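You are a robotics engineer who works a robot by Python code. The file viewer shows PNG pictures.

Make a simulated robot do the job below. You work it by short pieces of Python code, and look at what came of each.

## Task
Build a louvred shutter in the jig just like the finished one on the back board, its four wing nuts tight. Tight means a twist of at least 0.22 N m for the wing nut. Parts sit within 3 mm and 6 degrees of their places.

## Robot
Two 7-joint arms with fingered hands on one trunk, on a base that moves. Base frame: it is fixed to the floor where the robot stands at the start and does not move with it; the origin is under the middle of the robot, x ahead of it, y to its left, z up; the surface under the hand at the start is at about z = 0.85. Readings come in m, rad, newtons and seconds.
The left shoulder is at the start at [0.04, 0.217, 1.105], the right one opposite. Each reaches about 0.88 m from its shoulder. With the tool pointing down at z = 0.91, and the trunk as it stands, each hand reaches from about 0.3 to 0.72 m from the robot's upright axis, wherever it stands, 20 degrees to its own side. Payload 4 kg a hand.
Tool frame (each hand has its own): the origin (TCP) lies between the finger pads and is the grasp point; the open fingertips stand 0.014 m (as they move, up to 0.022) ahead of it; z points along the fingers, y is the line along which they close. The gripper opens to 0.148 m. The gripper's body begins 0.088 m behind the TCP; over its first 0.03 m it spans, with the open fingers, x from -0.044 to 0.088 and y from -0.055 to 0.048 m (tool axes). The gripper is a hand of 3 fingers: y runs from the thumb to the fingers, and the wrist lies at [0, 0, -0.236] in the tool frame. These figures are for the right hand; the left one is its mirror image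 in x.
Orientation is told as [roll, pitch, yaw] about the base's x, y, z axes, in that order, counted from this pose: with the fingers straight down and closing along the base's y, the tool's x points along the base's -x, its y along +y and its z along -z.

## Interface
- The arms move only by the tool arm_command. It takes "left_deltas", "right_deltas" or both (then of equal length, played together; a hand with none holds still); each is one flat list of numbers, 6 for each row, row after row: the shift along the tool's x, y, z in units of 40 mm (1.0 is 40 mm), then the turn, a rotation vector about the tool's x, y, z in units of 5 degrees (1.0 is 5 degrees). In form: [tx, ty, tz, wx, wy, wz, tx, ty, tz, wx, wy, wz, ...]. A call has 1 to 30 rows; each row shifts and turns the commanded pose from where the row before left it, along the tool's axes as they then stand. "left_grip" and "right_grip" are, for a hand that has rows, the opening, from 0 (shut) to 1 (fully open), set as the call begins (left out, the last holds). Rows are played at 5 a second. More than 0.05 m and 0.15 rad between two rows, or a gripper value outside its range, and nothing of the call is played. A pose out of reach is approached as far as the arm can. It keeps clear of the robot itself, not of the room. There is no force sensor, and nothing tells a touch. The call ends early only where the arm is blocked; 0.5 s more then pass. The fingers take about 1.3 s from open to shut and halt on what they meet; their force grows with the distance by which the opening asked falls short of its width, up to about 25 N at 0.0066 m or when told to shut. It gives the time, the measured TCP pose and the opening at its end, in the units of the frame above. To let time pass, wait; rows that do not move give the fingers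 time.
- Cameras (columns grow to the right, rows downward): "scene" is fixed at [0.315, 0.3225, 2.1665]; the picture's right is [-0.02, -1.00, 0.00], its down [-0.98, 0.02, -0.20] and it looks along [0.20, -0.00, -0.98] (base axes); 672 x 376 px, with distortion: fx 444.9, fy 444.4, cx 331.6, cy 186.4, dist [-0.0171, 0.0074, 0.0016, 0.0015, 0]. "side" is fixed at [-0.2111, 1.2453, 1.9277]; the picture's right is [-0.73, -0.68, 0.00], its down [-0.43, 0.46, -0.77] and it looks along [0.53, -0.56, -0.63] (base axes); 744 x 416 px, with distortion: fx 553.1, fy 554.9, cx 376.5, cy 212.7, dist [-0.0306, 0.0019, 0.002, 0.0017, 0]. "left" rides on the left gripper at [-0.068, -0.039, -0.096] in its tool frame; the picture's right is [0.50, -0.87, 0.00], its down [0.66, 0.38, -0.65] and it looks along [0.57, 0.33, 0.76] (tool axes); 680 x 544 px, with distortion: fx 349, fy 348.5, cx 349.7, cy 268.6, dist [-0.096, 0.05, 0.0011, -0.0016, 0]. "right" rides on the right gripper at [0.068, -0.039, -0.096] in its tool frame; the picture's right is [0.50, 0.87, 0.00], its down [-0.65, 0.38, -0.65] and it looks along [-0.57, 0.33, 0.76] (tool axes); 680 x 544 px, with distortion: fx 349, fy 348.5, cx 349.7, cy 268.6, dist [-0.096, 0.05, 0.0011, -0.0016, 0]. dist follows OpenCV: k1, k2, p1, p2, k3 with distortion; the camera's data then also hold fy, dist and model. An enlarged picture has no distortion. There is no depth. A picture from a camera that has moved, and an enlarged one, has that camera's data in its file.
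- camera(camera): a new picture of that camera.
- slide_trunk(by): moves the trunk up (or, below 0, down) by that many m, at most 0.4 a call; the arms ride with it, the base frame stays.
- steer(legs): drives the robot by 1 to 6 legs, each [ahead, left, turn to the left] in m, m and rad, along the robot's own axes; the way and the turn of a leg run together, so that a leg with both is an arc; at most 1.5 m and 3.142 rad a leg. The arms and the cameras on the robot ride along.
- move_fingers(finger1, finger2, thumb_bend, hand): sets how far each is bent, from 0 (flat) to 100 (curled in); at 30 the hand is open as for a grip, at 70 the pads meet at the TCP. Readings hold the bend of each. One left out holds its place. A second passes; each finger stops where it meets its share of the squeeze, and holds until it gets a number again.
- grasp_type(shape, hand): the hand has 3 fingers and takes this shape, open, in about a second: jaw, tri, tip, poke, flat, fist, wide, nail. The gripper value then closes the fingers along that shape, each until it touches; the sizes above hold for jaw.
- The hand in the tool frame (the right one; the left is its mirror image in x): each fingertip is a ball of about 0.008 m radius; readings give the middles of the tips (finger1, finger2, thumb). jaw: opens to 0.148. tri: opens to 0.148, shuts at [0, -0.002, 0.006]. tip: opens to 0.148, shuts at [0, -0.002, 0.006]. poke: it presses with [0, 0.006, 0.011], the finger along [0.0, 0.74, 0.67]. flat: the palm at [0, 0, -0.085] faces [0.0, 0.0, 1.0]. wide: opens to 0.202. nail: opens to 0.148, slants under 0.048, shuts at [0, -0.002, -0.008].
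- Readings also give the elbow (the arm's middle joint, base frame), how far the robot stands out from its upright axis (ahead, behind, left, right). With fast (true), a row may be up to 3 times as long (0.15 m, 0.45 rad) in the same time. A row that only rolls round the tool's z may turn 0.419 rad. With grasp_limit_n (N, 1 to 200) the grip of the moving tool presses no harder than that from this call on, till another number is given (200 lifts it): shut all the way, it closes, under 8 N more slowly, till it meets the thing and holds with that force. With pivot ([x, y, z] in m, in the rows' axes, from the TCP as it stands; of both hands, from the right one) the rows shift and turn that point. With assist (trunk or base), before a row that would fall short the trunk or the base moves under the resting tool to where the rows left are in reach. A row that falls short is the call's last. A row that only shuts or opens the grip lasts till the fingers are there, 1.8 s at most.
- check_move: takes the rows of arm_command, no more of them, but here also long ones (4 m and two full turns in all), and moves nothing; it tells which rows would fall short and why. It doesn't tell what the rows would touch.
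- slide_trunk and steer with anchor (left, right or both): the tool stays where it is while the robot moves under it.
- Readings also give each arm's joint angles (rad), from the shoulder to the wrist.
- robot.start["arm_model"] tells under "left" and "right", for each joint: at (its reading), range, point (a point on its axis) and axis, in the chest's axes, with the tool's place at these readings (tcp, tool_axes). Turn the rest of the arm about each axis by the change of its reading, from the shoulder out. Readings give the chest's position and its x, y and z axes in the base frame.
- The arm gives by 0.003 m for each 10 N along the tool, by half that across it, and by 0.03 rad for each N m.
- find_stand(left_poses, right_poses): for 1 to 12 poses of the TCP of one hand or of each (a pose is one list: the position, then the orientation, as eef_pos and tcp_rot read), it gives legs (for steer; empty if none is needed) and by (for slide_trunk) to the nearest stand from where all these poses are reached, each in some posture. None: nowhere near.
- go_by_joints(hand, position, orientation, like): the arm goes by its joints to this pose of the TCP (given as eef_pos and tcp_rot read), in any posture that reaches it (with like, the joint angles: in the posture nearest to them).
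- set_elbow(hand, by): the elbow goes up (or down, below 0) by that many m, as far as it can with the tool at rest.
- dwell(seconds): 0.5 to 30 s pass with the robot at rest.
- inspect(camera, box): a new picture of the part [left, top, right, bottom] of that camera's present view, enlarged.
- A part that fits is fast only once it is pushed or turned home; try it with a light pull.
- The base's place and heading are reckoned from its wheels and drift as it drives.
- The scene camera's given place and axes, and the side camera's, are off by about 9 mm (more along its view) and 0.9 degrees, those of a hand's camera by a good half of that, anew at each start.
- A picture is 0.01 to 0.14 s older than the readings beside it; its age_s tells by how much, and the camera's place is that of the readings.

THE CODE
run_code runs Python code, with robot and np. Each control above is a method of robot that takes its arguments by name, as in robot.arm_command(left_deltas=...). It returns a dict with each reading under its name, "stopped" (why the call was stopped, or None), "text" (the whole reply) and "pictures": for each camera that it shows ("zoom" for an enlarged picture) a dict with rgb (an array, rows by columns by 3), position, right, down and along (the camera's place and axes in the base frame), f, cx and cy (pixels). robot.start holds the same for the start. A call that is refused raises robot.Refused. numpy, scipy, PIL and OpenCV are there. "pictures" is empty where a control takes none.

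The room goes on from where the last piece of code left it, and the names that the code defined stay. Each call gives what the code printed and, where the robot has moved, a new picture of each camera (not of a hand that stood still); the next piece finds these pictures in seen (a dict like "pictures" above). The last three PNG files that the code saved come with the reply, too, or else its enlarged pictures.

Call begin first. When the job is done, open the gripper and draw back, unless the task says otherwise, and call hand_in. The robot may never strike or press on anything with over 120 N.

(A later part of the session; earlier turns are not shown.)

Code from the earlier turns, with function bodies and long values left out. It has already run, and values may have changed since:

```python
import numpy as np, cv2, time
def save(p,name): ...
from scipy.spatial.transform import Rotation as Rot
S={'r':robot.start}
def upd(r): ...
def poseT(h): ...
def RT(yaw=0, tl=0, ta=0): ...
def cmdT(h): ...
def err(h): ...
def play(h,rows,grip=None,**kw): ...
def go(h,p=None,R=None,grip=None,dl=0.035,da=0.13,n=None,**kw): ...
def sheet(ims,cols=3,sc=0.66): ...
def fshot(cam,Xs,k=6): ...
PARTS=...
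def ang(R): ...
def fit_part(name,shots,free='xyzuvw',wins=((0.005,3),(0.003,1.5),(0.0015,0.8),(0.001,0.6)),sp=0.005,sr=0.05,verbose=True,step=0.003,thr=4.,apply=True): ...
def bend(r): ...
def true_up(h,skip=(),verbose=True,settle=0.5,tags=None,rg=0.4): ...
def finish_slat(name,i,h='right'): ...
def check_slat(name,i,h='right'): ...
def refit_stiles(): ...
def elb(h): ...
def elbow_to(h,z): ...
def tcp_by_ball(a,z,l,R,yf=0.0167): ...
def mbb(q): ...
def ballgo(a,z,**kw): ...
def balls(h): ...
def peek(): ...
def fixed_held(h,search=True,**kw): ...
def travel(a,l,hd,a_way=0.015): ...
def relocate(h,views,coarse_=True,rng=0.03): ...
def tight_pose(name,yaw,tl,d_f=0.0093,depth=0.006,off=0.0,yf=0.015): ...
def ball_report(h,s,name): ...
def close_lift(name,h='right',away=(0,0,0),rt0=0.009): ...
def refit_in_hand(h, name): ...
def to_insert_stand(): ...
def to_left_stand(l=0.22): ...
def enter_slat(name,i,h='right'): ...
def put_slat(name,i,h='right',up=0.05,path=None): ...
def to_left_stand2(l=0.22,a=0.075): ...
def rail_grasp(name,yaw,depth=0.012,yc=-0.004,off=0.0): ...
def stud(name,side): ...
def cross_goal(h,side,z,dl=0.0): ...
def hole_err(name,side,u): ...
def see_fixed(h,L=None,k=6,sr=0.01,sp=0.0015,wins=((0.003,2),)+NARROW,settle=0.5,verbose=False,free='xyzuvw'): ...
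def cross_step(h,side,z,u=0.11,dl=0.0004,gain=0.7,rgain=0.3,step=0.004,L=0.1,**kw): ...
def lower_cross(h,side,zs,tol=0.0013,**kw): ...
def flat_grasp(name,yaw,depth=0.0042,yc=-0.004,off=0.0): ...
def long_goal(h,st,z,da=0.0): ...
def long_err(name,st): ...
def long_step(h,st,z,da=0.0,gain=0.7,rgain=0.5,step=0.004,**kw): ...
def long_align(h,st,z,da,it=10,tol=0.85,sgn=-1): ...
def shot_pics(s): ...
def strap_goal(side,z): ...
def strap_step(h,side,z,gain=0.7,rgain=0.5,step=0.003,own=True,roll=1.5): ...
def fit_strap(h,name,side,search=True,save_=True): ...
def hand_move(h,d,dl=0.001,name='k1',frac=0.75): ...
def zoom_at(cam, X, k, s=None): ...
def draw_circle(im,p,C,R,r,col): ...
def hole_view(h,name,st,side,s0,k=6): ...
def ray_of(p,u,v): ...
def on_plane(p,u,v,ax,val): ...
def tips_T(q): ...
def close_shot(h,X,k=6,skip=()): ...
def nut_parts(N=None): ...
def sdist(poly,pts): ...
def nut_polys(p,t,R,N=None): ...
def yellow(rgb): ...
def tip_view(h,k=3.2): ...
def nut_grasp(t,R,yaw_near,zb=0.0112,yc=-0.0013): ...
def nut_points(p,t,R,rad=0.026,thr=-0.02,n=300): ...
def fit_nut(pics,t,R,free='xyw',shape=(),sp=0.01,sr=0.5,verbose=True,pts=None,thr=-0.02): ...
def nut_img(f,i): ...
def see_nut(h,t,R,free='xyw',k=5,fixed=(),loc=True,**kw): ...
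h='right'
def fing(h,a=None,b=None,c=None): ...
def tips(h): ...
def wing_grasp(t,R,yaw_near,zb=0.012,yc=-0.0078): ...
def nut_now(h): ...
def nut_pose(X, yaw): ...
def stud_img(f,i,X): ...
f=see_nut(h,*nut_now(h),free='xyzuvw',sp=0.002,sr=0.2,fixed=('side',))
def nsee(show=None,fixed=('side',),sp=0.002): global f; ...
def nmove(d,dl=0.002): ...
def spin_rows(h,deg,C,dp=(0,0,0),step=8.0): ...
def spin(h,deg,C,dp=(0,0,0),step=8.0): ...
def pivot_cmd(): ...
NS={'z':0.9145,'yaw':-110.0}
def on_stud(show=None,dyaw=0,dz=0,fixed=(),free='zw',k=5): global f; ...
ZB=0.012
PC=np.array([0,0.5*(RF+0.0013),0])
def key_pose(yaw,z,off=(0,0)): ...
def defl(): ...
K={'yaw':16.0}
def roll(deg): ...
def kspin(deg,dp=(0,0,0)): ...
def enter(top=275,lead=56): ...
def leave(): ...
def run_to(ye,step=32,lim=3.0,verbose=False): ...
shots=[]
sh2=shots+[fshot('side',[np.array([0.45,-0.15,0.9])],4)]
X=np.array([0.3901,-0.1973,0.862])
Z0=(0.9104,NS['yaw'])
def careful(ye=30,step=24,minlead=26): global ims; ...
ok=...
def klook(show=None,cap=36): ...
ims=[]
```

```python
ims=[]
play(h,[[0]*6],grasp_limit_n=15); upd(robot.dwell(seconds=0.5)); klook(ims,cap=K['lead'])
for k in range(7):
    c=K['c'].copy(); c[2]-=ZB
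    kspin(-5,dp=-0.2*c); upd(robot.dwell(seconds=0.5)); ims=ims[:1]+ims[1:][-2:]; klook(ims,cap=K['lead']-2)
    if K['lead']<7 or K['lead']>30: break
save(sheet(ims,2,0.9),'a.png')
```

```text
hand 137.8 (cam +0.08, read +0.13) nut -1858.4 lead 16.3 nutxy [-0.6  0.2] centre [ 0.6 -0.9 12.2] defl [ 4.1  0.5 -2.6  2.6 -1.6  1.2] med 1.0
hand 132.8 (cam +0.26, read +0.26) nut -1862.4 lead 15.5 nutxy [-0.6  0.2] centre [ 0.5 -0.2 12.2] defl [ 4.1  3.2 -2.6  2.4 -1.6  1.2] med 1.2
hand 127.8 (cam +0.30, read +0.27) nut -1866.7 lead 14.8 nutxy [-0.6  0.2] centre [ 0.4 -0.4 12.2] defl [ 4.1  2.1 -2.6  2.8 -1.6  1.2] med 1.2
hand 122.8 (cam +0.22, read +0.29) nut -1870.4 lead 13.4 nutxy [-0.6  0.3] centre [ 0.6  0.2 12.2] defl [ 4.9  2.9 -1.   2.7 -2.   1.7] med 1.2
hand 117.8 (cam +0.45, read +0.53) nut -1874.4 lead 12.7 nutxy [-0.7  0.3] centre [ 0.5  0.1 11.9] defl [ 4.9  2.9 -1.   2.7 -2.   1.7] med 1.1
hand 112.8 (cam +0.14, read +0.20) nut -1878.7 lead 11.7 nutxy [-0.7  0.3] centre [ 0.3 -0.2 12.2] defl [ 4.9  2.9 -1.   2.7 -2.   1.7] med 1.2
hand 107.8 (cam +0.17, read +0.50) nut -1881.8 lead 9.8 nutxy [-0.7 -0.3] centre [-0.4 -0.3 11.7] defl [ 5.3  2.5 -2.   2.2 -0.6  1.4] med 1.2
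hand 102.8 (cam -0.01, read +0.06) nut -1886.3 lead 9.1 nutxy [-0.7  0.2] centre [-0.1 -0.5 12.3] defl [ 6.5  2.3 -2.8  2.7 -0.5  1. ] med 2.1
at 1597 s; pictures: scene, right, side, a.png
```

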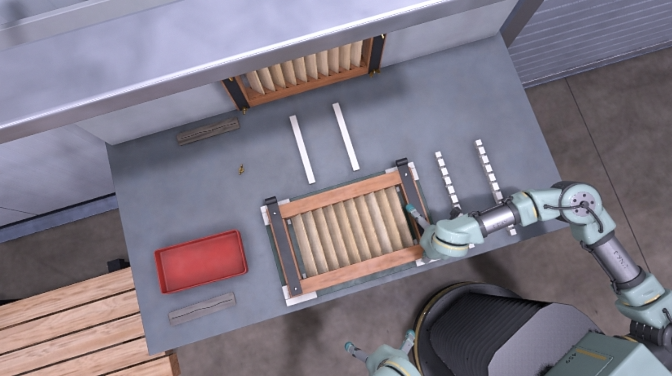

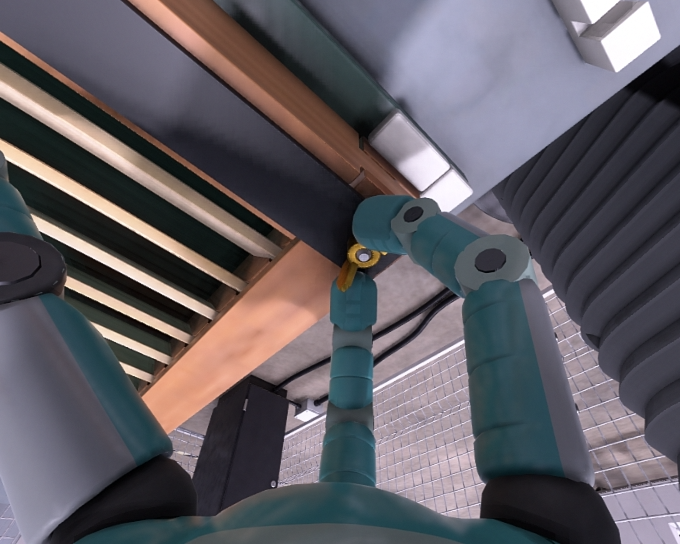

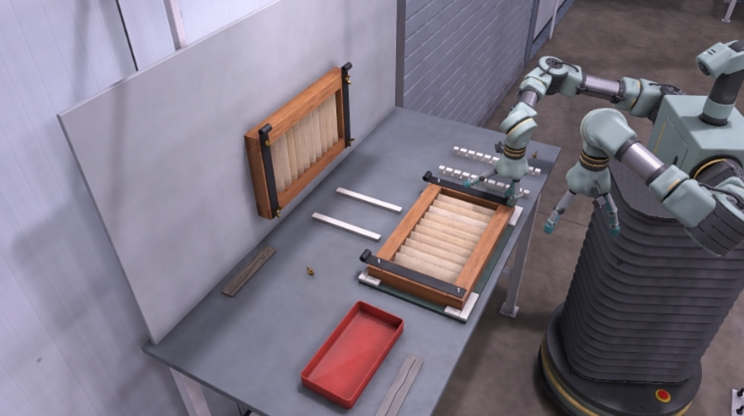

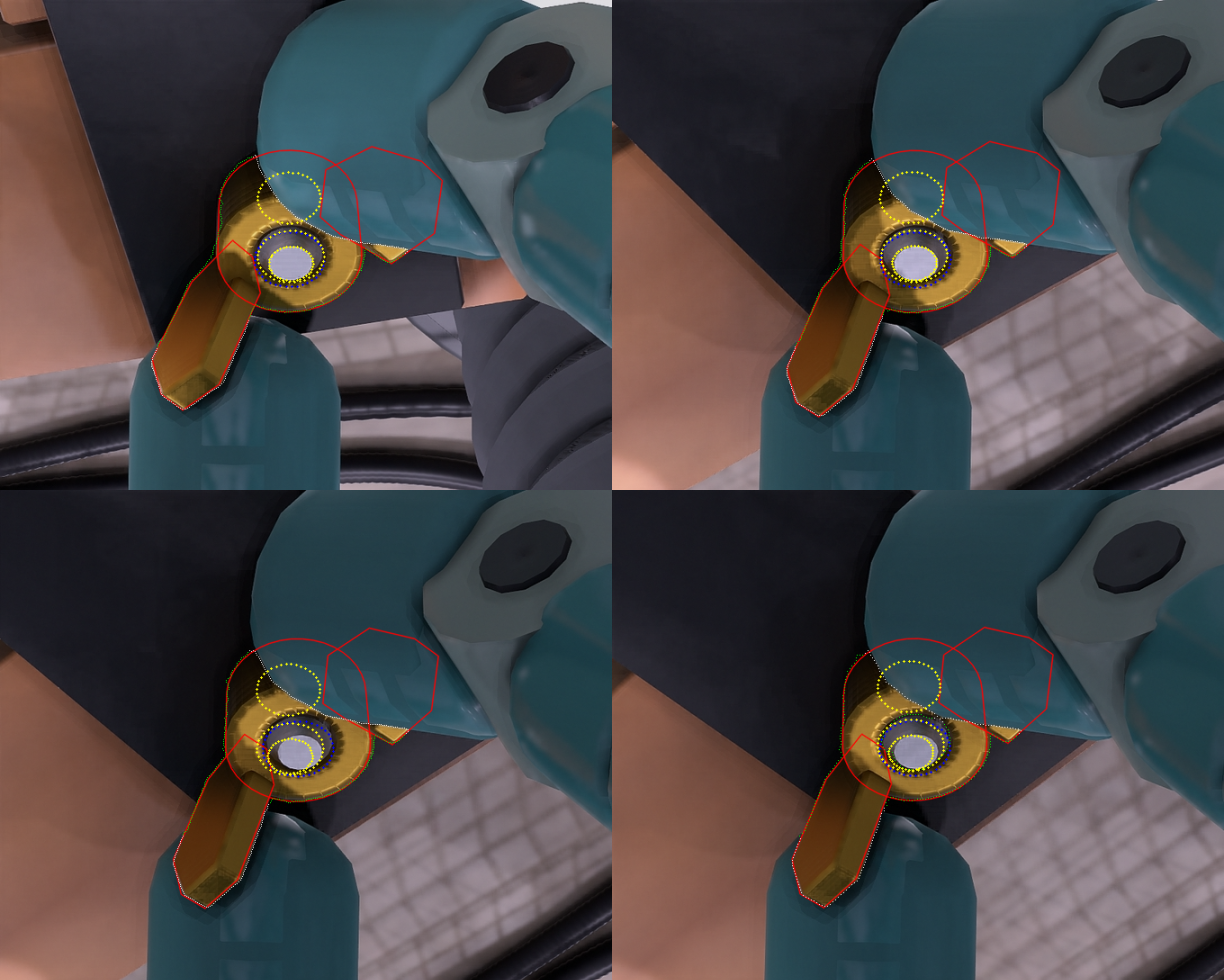

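```python
def yaw_err():
    e,w=err(h); return np.degrees(w[2]),e*1000
def rock(n=6,amp=(5,6,7,5.5,6.5,4.5,7.5,5)):
    out=[]
    for a in amp[:n]:
        roll(a); upd(robot.dwell(seconds=0.5)); b=yaw_err()[0]; db=defl()
        roll(-a); upd(robot.dwell(seconds=0.5)); y,e=yaw_err(); out.append([y,b,*e,S['r'][h+'_joint angles'][6],*defl()[:4],*db[:2]])
    out=np.array(out); print(np.round(out,2)); print('mean',np.round(out.mean(0),2)); return out
np.set_printoptions(linewidth=200,suppress=True)
L1=rock(); ims=[]; klook(ims,cap=K['lead'])
kspin(40); upd(robot.dwell(seconds=0.5)); klook(ims,cap=0)
p,R=cmdT(h); go(h,p+[0,0,0.02],R,dl=0.01); kspin(-40)
F1=rock()
print('twist deg',L1[:,0].mean()-F1[:,0].mean(),'torque',np.radians(L1[:,0].mean()-F1[:,0].mean())/0.03)
save(sheet(ims,2,0.9),'a.png')
```

```text
[[ 0.23  0.45 -0.59 -0.29 -0.06  0.9   5.7   3.2  -2.6   2.    5.7   1.2 ]
 [ 0.12  0.02 -0.53 -0.5  -0.36  0.9   5.3   2.5  -2.3   2.    4.9   2.6 ]
 [ 0.29  0.17  0.07 -1.04 -1.06  0.91  4.8   1.3  -1.3   3.    4.3   1.9 ]
 [ 0.29  0.   -0.36 -1.66 -1.06  0.91  4.5   2.4  -1.1   2.3   3.7   1.1 ]
 [ 0.23  0.04  0.19 -1.47  0.44  0.91  5.3   3.8  -0.9   2.8   3.2   1.1 ]
 [ 0.52  0.14 -1.3  -1.26 -0.26  0.9   4.9   3.   -1.8   2.3   3.    1.4 ]]
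mean [ 0.28  0.14 -0.42 -1.04 -0.39  0.91  5.08  2.7  -1.67  2.4   4.13  1.55]
hand 102.8 (cam +0.15, read +0.52) nut -1890.3 lead 13.3 nutxy [-0.7 -0.2] centre [-0.2 -0.3 11.7] defl [ 4.9  3.  -1.8  2.3 -0.9  1.5] med 1.0
hand 142.8 (cam -0.24, read -0.23) nut -1889.6 lead 52.1 nutxy [-0.6  0.4] centre [ 0.1  0.8 11.5] defl [-4.  -1.3  0.3 -2.1  0.1  0.5] med 1.7
[[ 0.12  0.05 -0.73 -0.46 -0.96  0.89 -6.5  -1.3   1.3  -2.1  -6.5  -1.3 ]
 [ 0.23  0.08 -0.39 -0.33 -0.16  0.89 -6.5  -1.3   1.3  -2.1  -6.5  -1.3 ]
 [ 0.18 -0.18 -0.9  -0.32 -0.56  0.89 -6.5  -1.3   1.3  -2.1  -6.5  -1.3 ]
 [ 0.12  0.18  0.7  -0.96  0.94  0.89 -6.5  -1.3   1.3  -2.1  -6.5  -1.3 ]
 [ 0.29  0.09 -0.63 -0.99 -0.56  0.88 -6.5  -1.3   1.3  -2.1  -6.5  -1.3 ]
 [ 0.    0.09 -0.63 -0.99 -1.16  0.89 -6.5  -1.3   1.3  -2.1  -6.5  -1.3 ]]
mean [ 0.16  0.05 -0.43 -0.68 -0.41  0.89 -6.5  -1.3   1.3  -2.1  -6.5  -1.3 ]
twist deg 0.12409279109136134 torque 0.07219425941779144
at 1631 s; pictures: scene, right, side, a.png
```

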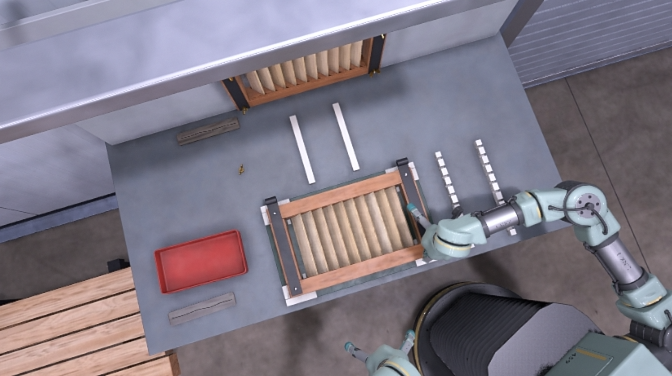

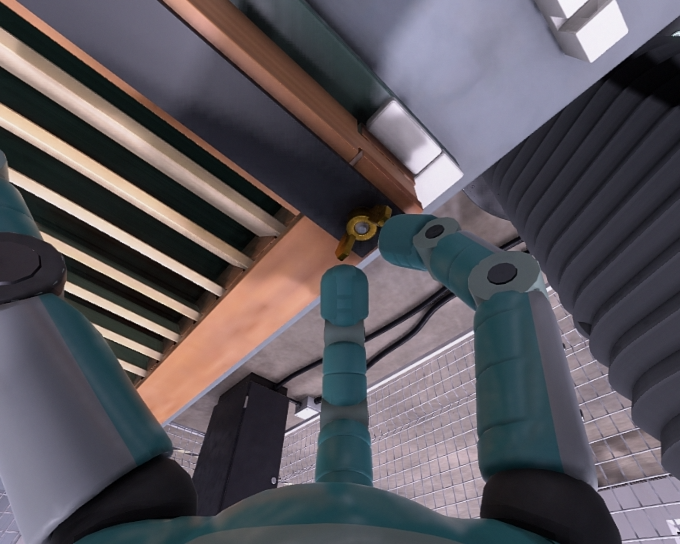

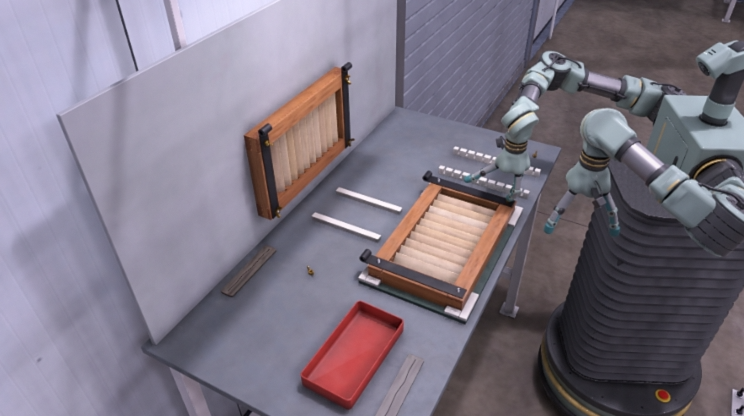

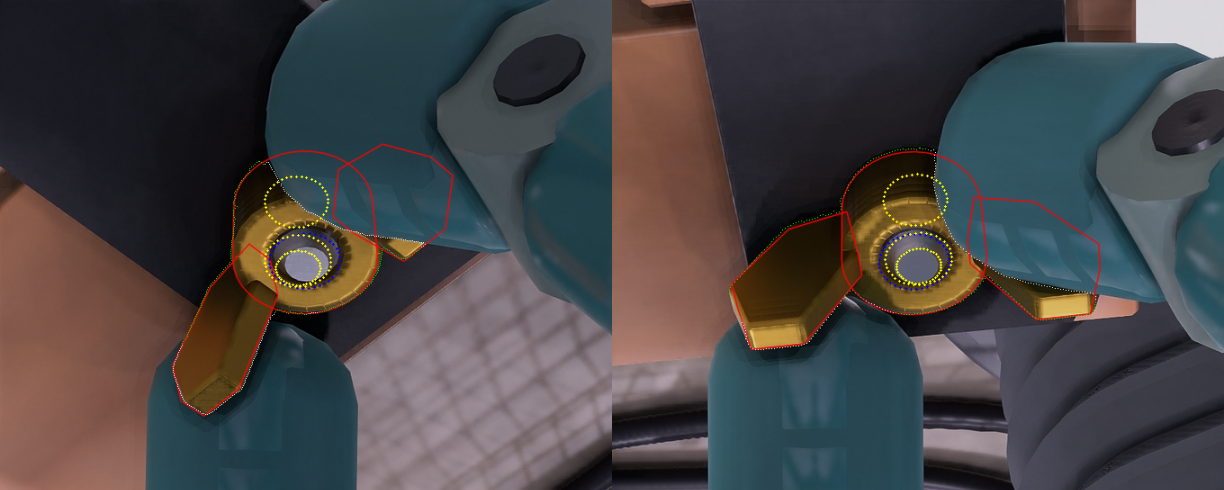

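```python
p,R=cmdT(h); go(h,p+[0,0,0.02],R,dl=0.01)
play(h,[[0]*6],grasp_limit_n=200)
fing(h,8,8,bend(0.032)); upd(robot.dwell(seconds=2)); tips(h)
X=np.array([0.3895,-0.1970,0.862])
def thumb_pose(th,s=0.013,gap=0.003,rt=0.0333,ahead=0,z=0.9096+0.0115):
    e=np.array([np.cos(np.radians(th)),np.sin(np.radians(th)),0]); n=np.array([e[1],-e[0],0])
    yaw=th-180-ahead; R=RT(yaw); B=np.array([X[0],X[1],z])+s*e-0.0084*n-gap*R[:,1]
    return B-R@np.array([0,-rt,0.006]),R,yaw
th=90.0; pg,Rg,yw=thumb_pose(th,ahead=5); yw+=360; print(yw,pg,Rg[:,1])
roll(yw-K['yaw']); go(h,pg+[0,0,0.03],Rg,dl=0.015); s=true_up(h); tips(h)
go(h,pg+[0,0,0.02],Rg); ims=[]; on_stud(ims,free='xyw',fixed=('side',))
save(sheet(ims,2,1.0),'a.png')
```

```text
tips [[74.3, 43.3, 2.3], [-72.2, 41.1, 4.3], [0.5, -45.3, 10.0]] [27.0, 29.0, 41.0]
tips [[92.8, 53.3, -8.7], [-92.4, 52.6, -7.7], [-0.5, -28.6, 3.6]] [9.0, 9.0, 57.0]
265.0 [ 0.4112847  -0.18664082  0.9271    ] [ 0.9961947  -0.08715574  0.        ]
true-cmd [-1.7 -0.4 -0.  -2.7  2.5 -4.5] n 1279 med 0.22 inl 0.81
tips [[92.8, 53.3, -8.7], [-92.4, 52.6, -7.7], [0.8, -29.4, 3.5]] [9.0, 9.0, 57.0]
nut [ 390.1 -197.2  909.7] [0.0, 0.0, -89.8] n [253, 150] med 1.90 inl 0.52
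   in hand [-12.5 -20.1  37.5] axis [ 0.2 -0.1] yaw -5.0
   z 909.66 yaw -1889.8 tcp-cmd [-0.1  0.1  0.1] q7 -1.988
at 1640 s; pictures: scene, right, side, a.png
```

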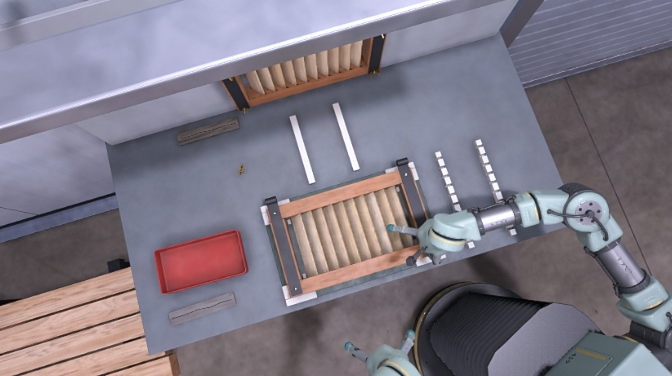

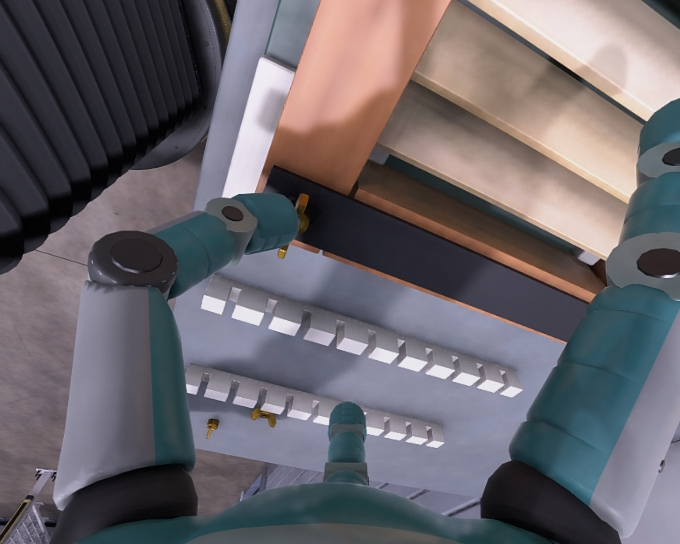

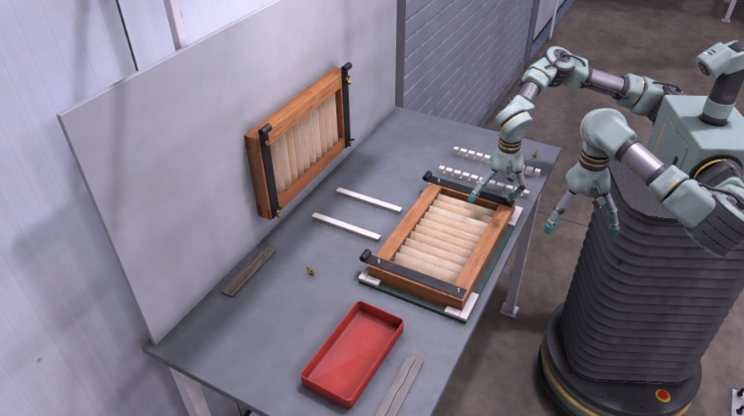

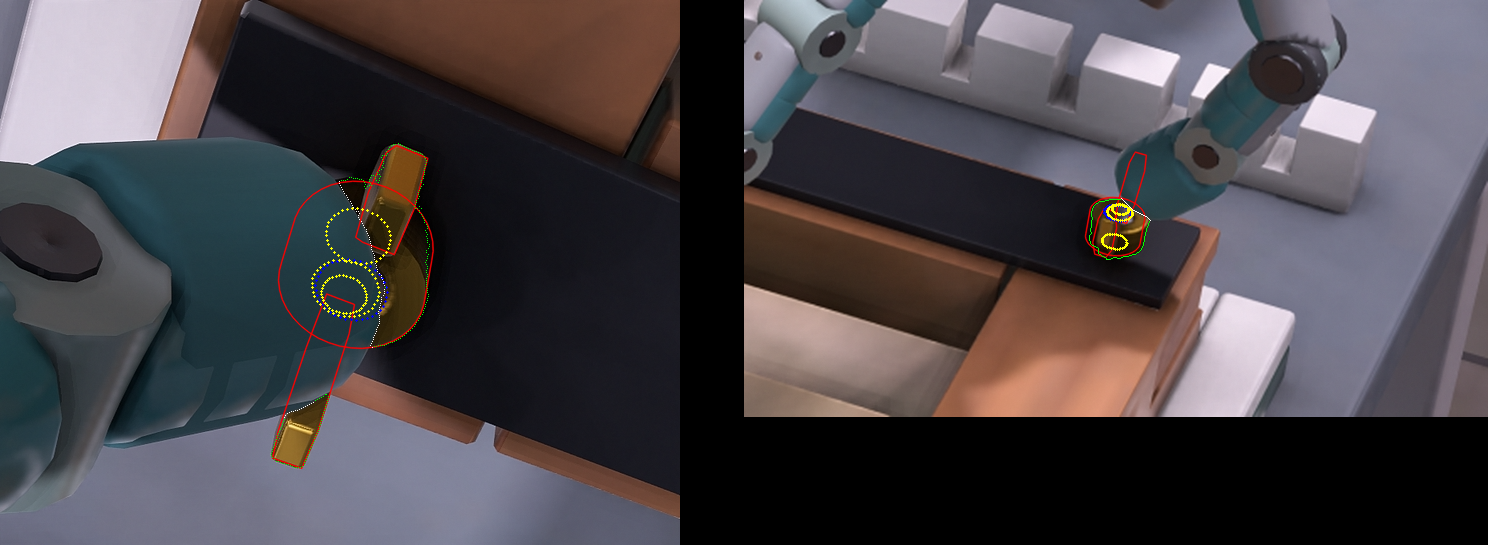

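```python
X=np.array([0.3901,-0.1972,0.862])
fing(h,None,None,bend(0.036)); upd(robot.dwell(seconds=1)); T_=tips(h)
pg,Rg,yw=thumb_pose(90.2,ahead=5,rt=-T_[2,1]/1000); pg[2]+=(T_[2,2]/1000-0.006)*0
go(h,pg,Rg,dl=0.006); upd(robot.dwell(seconds=0.5))
def tlook(show=None,dyaw=0):
    import io,contextlib
    NS['z']=0.9096
    with contextlib.redirect_stdout(io.StringIO()): on_stud(show,dyaw,0,free='xyw',fixed=('side',))
    pt,Rt=f['tcp']; T_=np.array(S['r'][h+'_fingertips'])[2]; B=pt+Rt@T_-f['t']; th=np.radians(NS['yaw']); e=np.array([np.cos(th),np.sin(th),0]); e*=np.sign(e@B); n=np.array([e[1],-e[0],0])
    print('nut %.1f'%NS['yaw'],'xy',np.round((f['t']-X)[:2]*1000,1),'give',np.round(Rt.T@(pt-cmdT(h)[0])*1000,1),'read',np.round(Rt.T@err(h)[0]*1000,1),'thumb',np.round(T_*1000,1),'on wing s,n,z',np.round(np.array([B@e,B@n,B[2]])*1000,1),'med %.1f'%f['med'])
ims=[]; tlook(ims)
for F in (8,14,20):
    play(h,[[0]*6],grasp_limit_n=F); r=upd(robot.move_fingers(hand=h,thumb_bend=68)); upd(robot.dwell(seconds=1.5)); print(F,end=' '); tlook(ims,-2)
save(sheet(ims,2,0.75),'a.png')
```

```text
tips [[92.8, 53.3, -8.7], [-92.4, 52.6, -7.7], [0.0, -27.3, -0.4]] [9.0, 9.0, 56.0]
tips [[92.8, 53.3, -8.7], [-92.4, 52.6, -7.7], [0.5, -28.9, -1.3]] [9.0, 9.0, 55.0]
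nut -1889.9 xy [-0. -0.] give [-0.3  0.2  0.5] read [-0.9  1.2  1.3] thumb [  0.5 -28.2   0.3] on wing s,n,z [ 13.4 -10.5  16.7] med 2.1
8 nut -1889.8 xy [ 0.  -0.1] give [-0.4 -1.  -0. ] read [-1.3  0.1  1. ] thumb [ -0.1 -25.7   7.2] on wing s,n,z [12.6 -9.3 10.4] med 1.8
14 nut -1888.4 xy [-0.3  0.1] give [-0.3  0.1  0.5] read [0.3 0.4 0.8] thumb [  0.3 -34.4   5.5] on wing s,n,z [ 14.  -16.1  11.6] med 2.2
20 nut -1898.8 xy [0.1 0.1] give [ 0.3 -9.6 -1.5] read [-0.2 -8.5  0.5] thumb [ -0.6 -12.4   6. ] on wing s,n,z [11.2 -6.6 13.3] med 0.7
at 1654 s; pictures: scene, right, side, a.png
```

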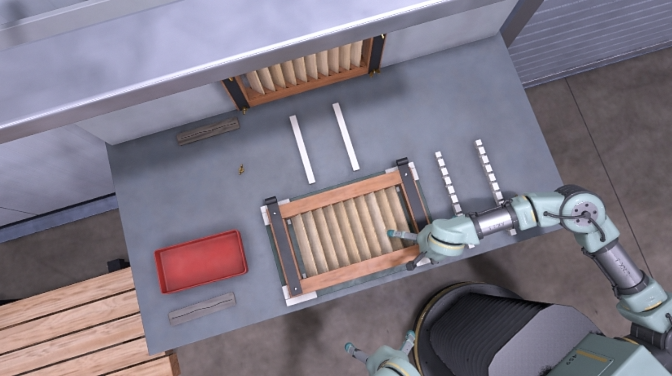

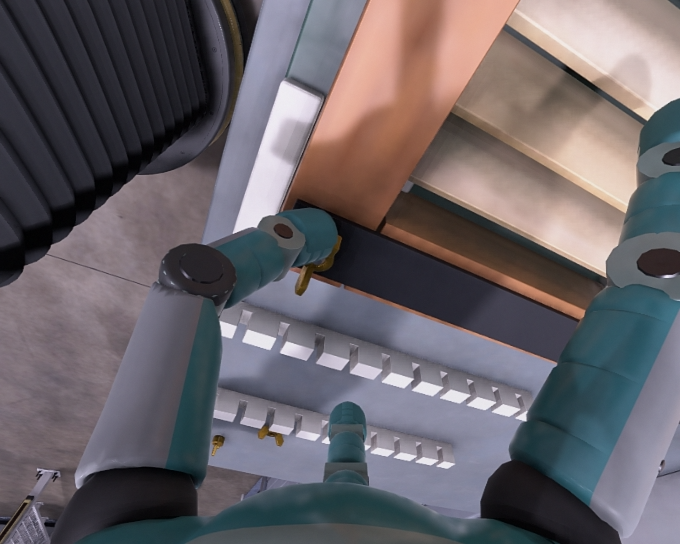

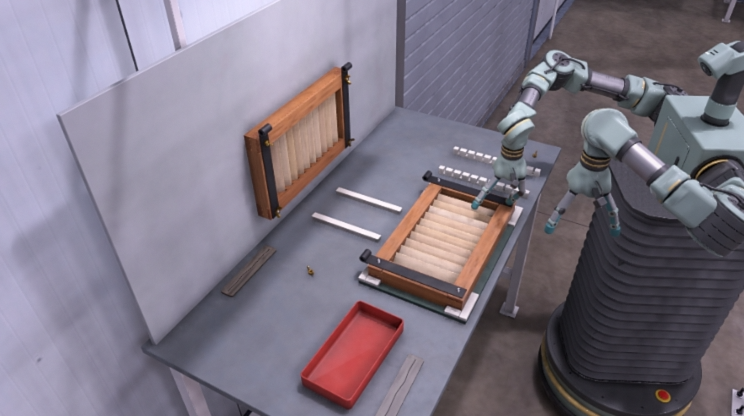

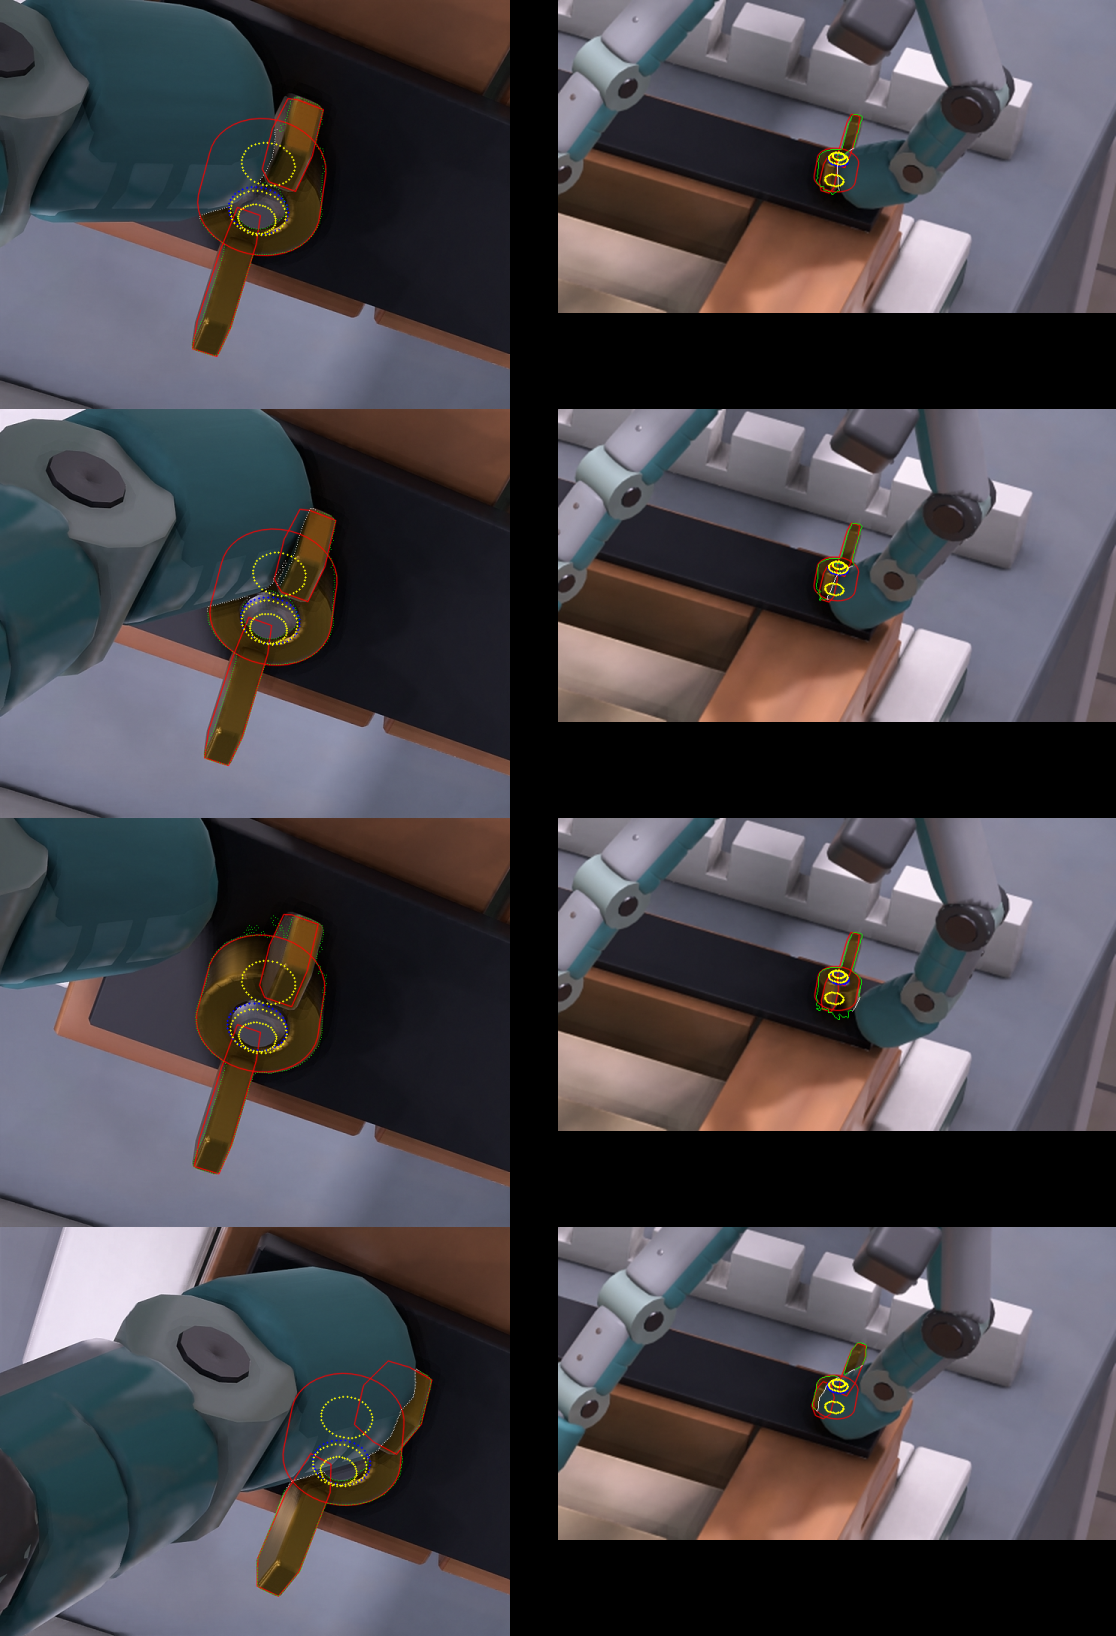

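```python
ims=[]
for k in range(3):
    upd(robot.dwell(seconds=0.5)); tlook(ims if k==2 else None); pt,Rt=f['tcp']
    print('   rot give (tool axes, mrad)',np.round(Rt.T@Rot.from_matrix(Rt@cmdT(h)[1].T).as_rotvec()*1000,1),'q',S['r'][h+'_joint angles'],S['r'][h+'_bend'])
print(S['r']['text'][-900:])
save(sheet(ims,2,1.0),'a.png')
```

```text
nut -1898.8 xy [0.2 0.1] give [ 0.3 -9.6 -1.5] read [-0.2 -8.5  0.5] thumb [ -0.6 -12.4   6. ] on wing s,n,z [11.2 -6.6 13.3] med 0.7
   rot give (tool axes, mrad) [14.6  0.3 -6.9] q [1.864, 0.122, -1.901, 1.379, -1.684, 1.607, -1.95] [9.0, 9.0, 68.0]
nut -1898.8 xy [0.1 0.1] give [ 0.3 -9.6 -1.5] read [-0.2 -8.5  0.5] thumb [ -0.6 -12.4   6. ] on wing s,n,z [11.2 -6.6 13.3] med 0.7
   rot give (tool axes, mrad) [14.5  0.4 -6.9] q [1.864, 0.122, -1.901, 1.379, -1.684, 1.607, -1.95] [9.0, 9.0, 68.0]
nut -1898.8 xy [0.2 0.1] give [ 0.3 -9.6 -1.5] read [-0.2 -8.5  0.5] thumb [ -0.6 -12.4   6. ] on wing s,n,z [11.2 -6.6 13.3] med 0.7
   rot give (tool axes, mrad) [14.5  0.3 -6.9] q [1.864, 0.122, -1.901, 1.379, -1.684, 1.607, -1.95] [9.0, 9.0, 68.0]
t_opening: 0.1478
left_shape: jaw
left_bend: [30.0, 30.0, 30.0]
left_fingertips: [[-0.0713, 0.0407, 0.0058], [0.0712, 0.0416, 0.0068], [-0.0004, -0.082, 0.0054]]
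left_joint angles: [2.234, 0.944, -1.751, 1.848, -1.925, 2.278, 0.62]
left_elbow: [-0.1474, 0.2696, 1.2605]
right_eef_pos: [0.3732, 0.0557, 0.9265]
right_tcp_rot: [-0.013, 0.003, -1.444]
right_opening: 0.0989
right_shape: fingers
right_bend: [9.0, 9.0, 68.0]
right_fingertips: [[0.0928, 0.0533, -0.0087], [-0.0924, 0.0526, -0.0077], [-0.0006, -0.0124, 0.006]]
right_joint angles: [1.864, 0.122, -1.901, 1.379, -1.684, 1.607, -1.95]
right_elbow: [0.4114, -0.2204, 1.213]
trunk travel left (down, up): [-0.289, 0.217]
robot x, y, heading: [-0.0432, -0.2645, 0.634]
stands out: [0.629, 0.276, 0.571, 0.301]
chest position: [-0.0427, -0.2614, 1.1185]
chest axes: [[0.8071, 0.5904, -0.0015], [-0.5904, 0.8071, -0.0029], [-0.0005, 0.0033, 1.0]]
at 1656 s; pictures: scene, side, a.png
```

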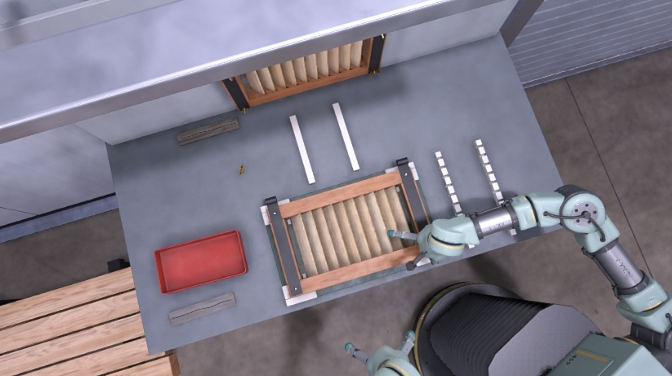

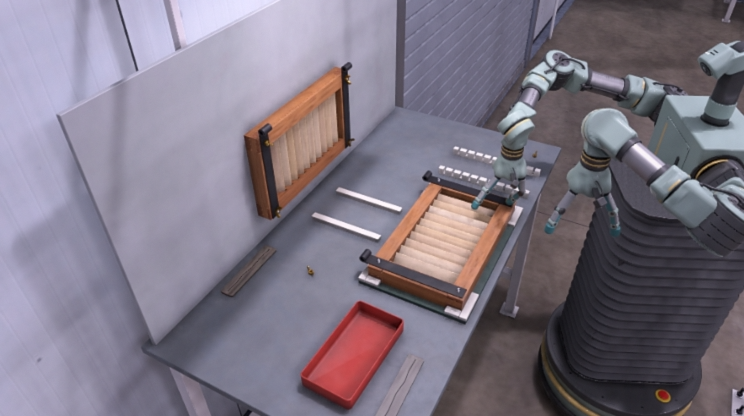

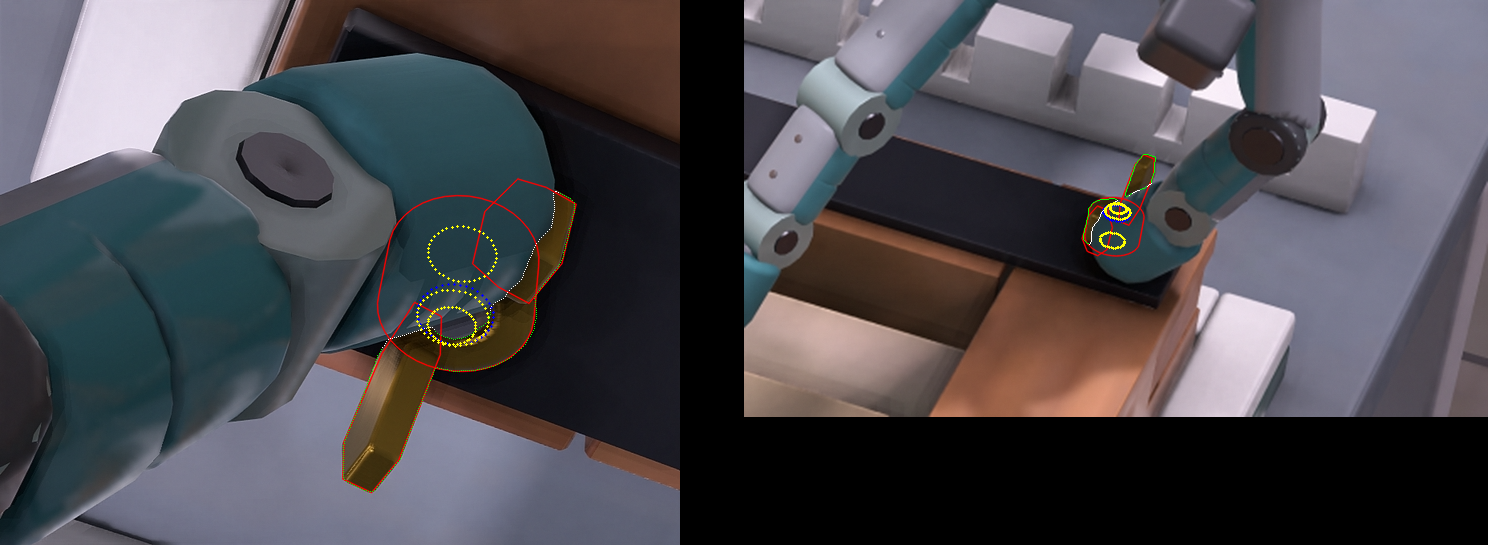

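```python
qL=np.array(S['r'][h+'_joint angles']); cL=(S['r']['chest position'],S['r']['chest axes'])
upd(robot.move_fingers(hand=h,thumb_bend=56)); upd(robot.dwell(seconds=1.0)); tlook(); pt,Rt=f['tcp']
print('   rot give',np.round(Rt.T@Rot.from_matrix(Rt@cmdT(h)[1].T).as_rotvec()*1000,1),'dq',np.round((qL-S['r'][h+'_joint angles'])*1000),cL,S['r']['chest position'],S['r']['chest axes'])
p,R=cmdT(h); go(h,p+[0,0,0.025],R,dl=0.01)
for k in range(4): upd(robot.dwell(seconds=0.5)); tips(h)
print('fingers 28'); fing(h,28,28,52)
for k in range(4): upd(robot.dwell(seconds=0.5)); tips(h)
```

```text
nut -1898.5 xy [0.1 0.1] give [-0.3 -0.3  0.6] read [-1.9  0.9  0.7] thumb [ -0.7 -26.4  -0.2] on wing s,n,z [ 10.3 -11.1  17.1] med 1.1
   rot give [ 0.5  2.7 -1.9] dq [-2. -4.  5.  2. 14.  7. -4.] ([-0.0427, -0.2614, 1.1185], [[0.8071, 0.5904, -0.0015], [-0.5904, 0.8071, -0.0029], [-0.0005, 0.0033, 1.0]]) [-0.0398, -0.2603, 1.1179] [[0.8071, 0.5904, -0.0045], [-0.5904, 0.8071, -0.0015], [0.0027, 0.0039, 1.0]]
tips [[92.8, 53.3, -8.7], [-92.4, 52.6, -7.7], [-0.4, -28.8, 3.0]] [9.0, 9.0, 57.0]
tips [[92.8, 53.3, -8.7], [-92.4, 52.6, -7.7], [-0.4, -28.8, 3.0]] [9.0, 9.0, 57.0]
tips [[92.8, 53.3, -8.7], [-92.4, 52.6, -7.7], [-0.4, -28.8, 3.0]] [9.0, 9.0, 57.0]
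tips [[92.8, 53.3, -8.7], [-92.4, 52.6, -7.7], [-0.4, -28.8, 3.0]] [9.0, 9.0, 57.0]
fingers 28
tips [[72.4, 41.8, 5.2], [-72.5, 42.0, 3.8], [-0.3, -36.6, 4.8]] [28.0, 28.0, 52.0]
tips [[72.4, 41.8, 5.2], [-73.5, 42.4, 4.8], [-0.1, -38.3, 4.8]] [28.0, 28.0, 52.0]
tips [[72.4, 41.8, 5.2], [-73.5, 42.4, 4.8], [-0.1, -38.3, 4.8]] [28.0, 28.0, 52.0]
tips [[72.4, 41.8, 5.2], [-73.5, 42.4, 4.8], [-0.1, -38.3, 4.8]] [28.0, 28.0, 52.0]
tips [[72.4, 41.8, 5.2], [-73.5, 42.4, 4.8], [-0.1, -38.3, 4.8]] [28.0, 28.0, 52.0]
at 1665 s; pictures: scene, right, side, 6247_zoom.png, 6248_zoom.png, 6249_zoom.png
```

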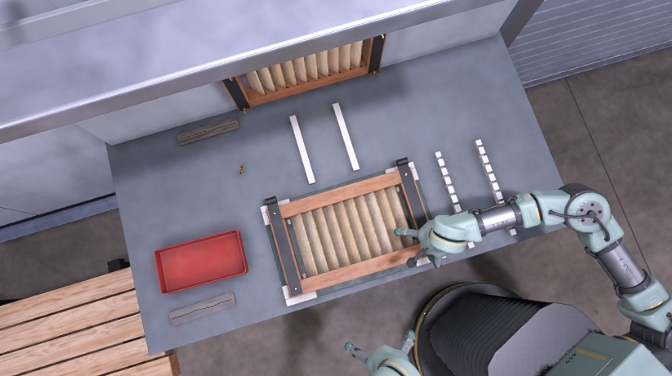

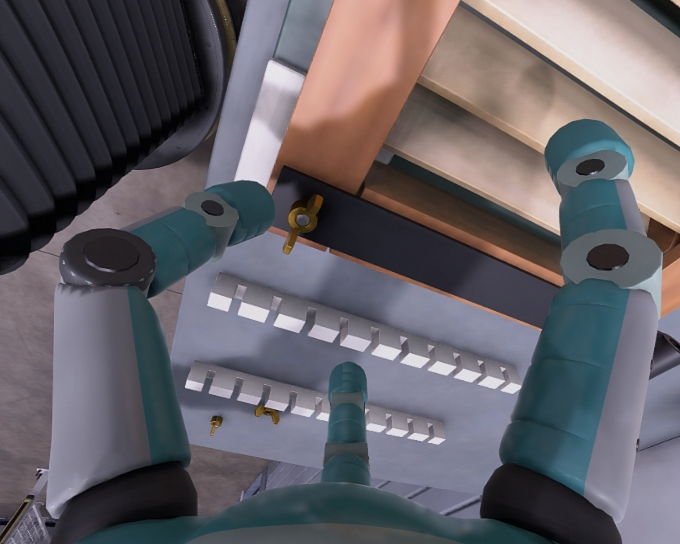

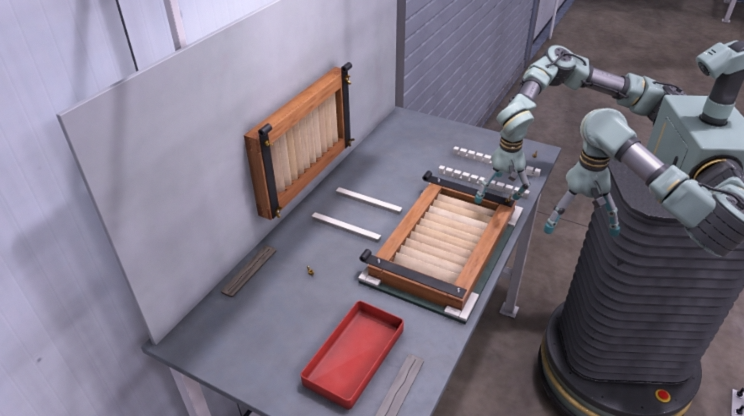

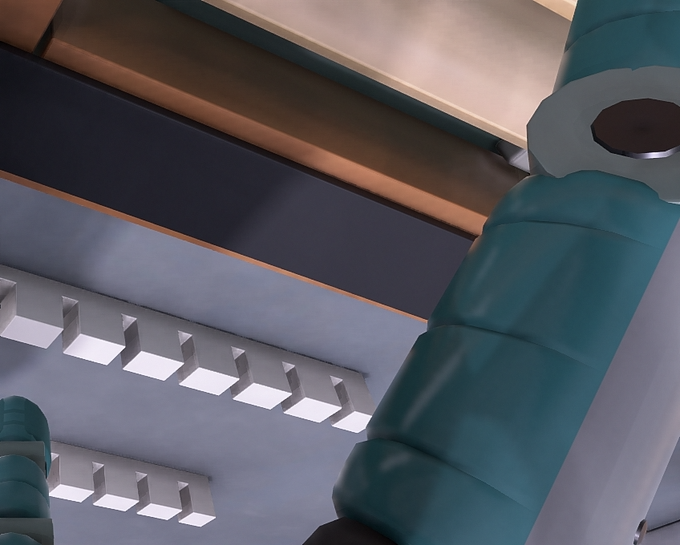

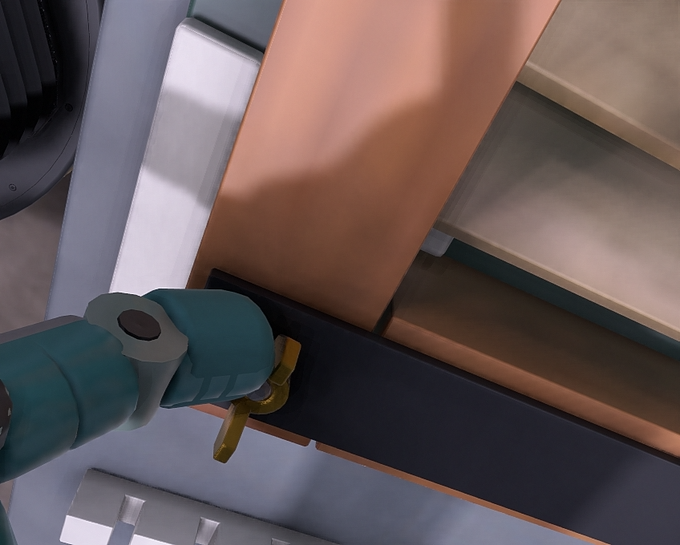

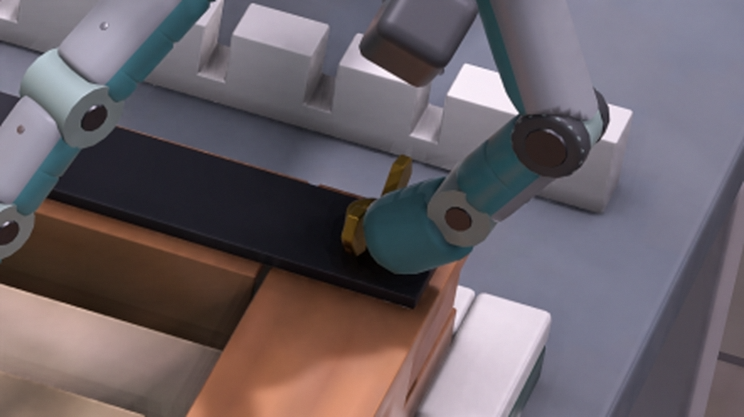

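```python
play(h,[[0]*6],grasp_limit_n=10)
fing(h,28,28,47); upd(robot.dwell(seconds=1.5)); T_=tips(h)
th=NS['yaw']%180; print(th)
pg,Rg,yw=thumb_pose(th,s=0.015,ahead=12,rt=-T_[2,1]/1000,z=0.9096+0.012,gap=0.003); K['yaw']=yw+360
go(h,pg+[0,0,0.022],Rg,dl=0.01); s=true_up(h); go(h,pg,Rg,dl=0.006); upd(robot.dwell(seconds=0.5))
ims=[]; tlook(ims)
for F in (10,15,20):
    play(h,[[0]*6],grasp_limit_n=F); r=upd(robot.move_fingers(hand=h,thumb_bend=70)); print(F,r[h+'_fingertips'][2],np.round(err(h)[0]*1000,1))
    for k in range(3): r=upd(robot.dwell(seconds=0.5)); print('   ',r[h+'_fingertips'][2],np.round(err(h)[0]*1000,1))
    tlook(ims,-2)
    if np.linalg.norm(err(h)[0])>0.0125: break
save(sheet(ims,2,0.75),'a.png')
```

```text
tips [[72.4, 41.8, 5.2], [-73.5, 42.4, 4.8], [0.1, -45.4, 3.5]] [28.0, 28.0, 44.0]
tips [[72.4, 41.8, 5.2], [-73.5, 42.4, 4.8], [0.1, -45.4, 3.5]] [28.0, 28.0, 44.0]
81.53517788614363
true-cmd [-0.2 -0.3 -0.   0.2  1.4  4.4] n 962 med 0.28 inl 0.72
nut -1898.2 xy [-0.1  0. ] give [-0.2  0.7 -0.2] read [0.3 2.3 0.1] thumb [  0.1 -45.4   3.5] on wing s,n,z [ 15.2 -10.5  14.7] med 1.2
10 [0.0006, -0.0423, 0.0102] [ 1.  -0.8  1.1]
    [0.0006, -0.0423, 0.0102] [ 0.8 -0.6  1.2]
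    [0.0006, -0.0423, 0.0102] [ 0.8 -0.6  1.1]
    [0.0006, -0.0423, 0.0102] [ 0.8 -0.6  1.1]
nut -1898.4 xy [-0.1 -0. ] give [ 0.2 -0.7 -1.5] read [-0.3  1.  -1.1] thumb [  0.6 -42.3  10.2] on wing s,n,z [15.6 -8.9  9.6] med 0.9
15 [-0.0003, -0.0503, 0.0071] [ 2.  -0.1  0.2]
    [-0.0001, -0.0505, 0.0081] [2.  0.  0.3]
    [-0.0001, -0.0505, 0.0081] [2.  0.  0.2]
    [-0.0001, -0.0505, 0.0081] [2.  0.  0.2]
nut -1898.3 xy [-0.1 -0.5] give [ 0.2  0.5 -0.7] read [ 0.7  1.9 -0.2] thumb [ -0.1 -50.5   8.1] on wing s,n,z [ 17.1 -15.8  10.7] med 1.1
20 [0.0, -0.0331, 0.0103] [-6.3  2.6  2.2]
    [0.0005, -0.0316, 0.01] [-6.7  2.8  2.4]
    [0.0005, -0.0316, 0.01] [-6.7  2.7  2.4]
    [0.0005, -0.0316, 0.01] [-6.6  2.6  2.4]
nut -1901.3 xy [ 0.3 -0.3] give [ 0.3 -7.9 -2.2] read [ 0.2 -7.2 -2.3] thumb [  0.5 -31.6  10. ] on wing s,n,z [14.7 -6.7 10.8] med 1.4
at 1680 s; pictures: scene, right, side, a.png
```

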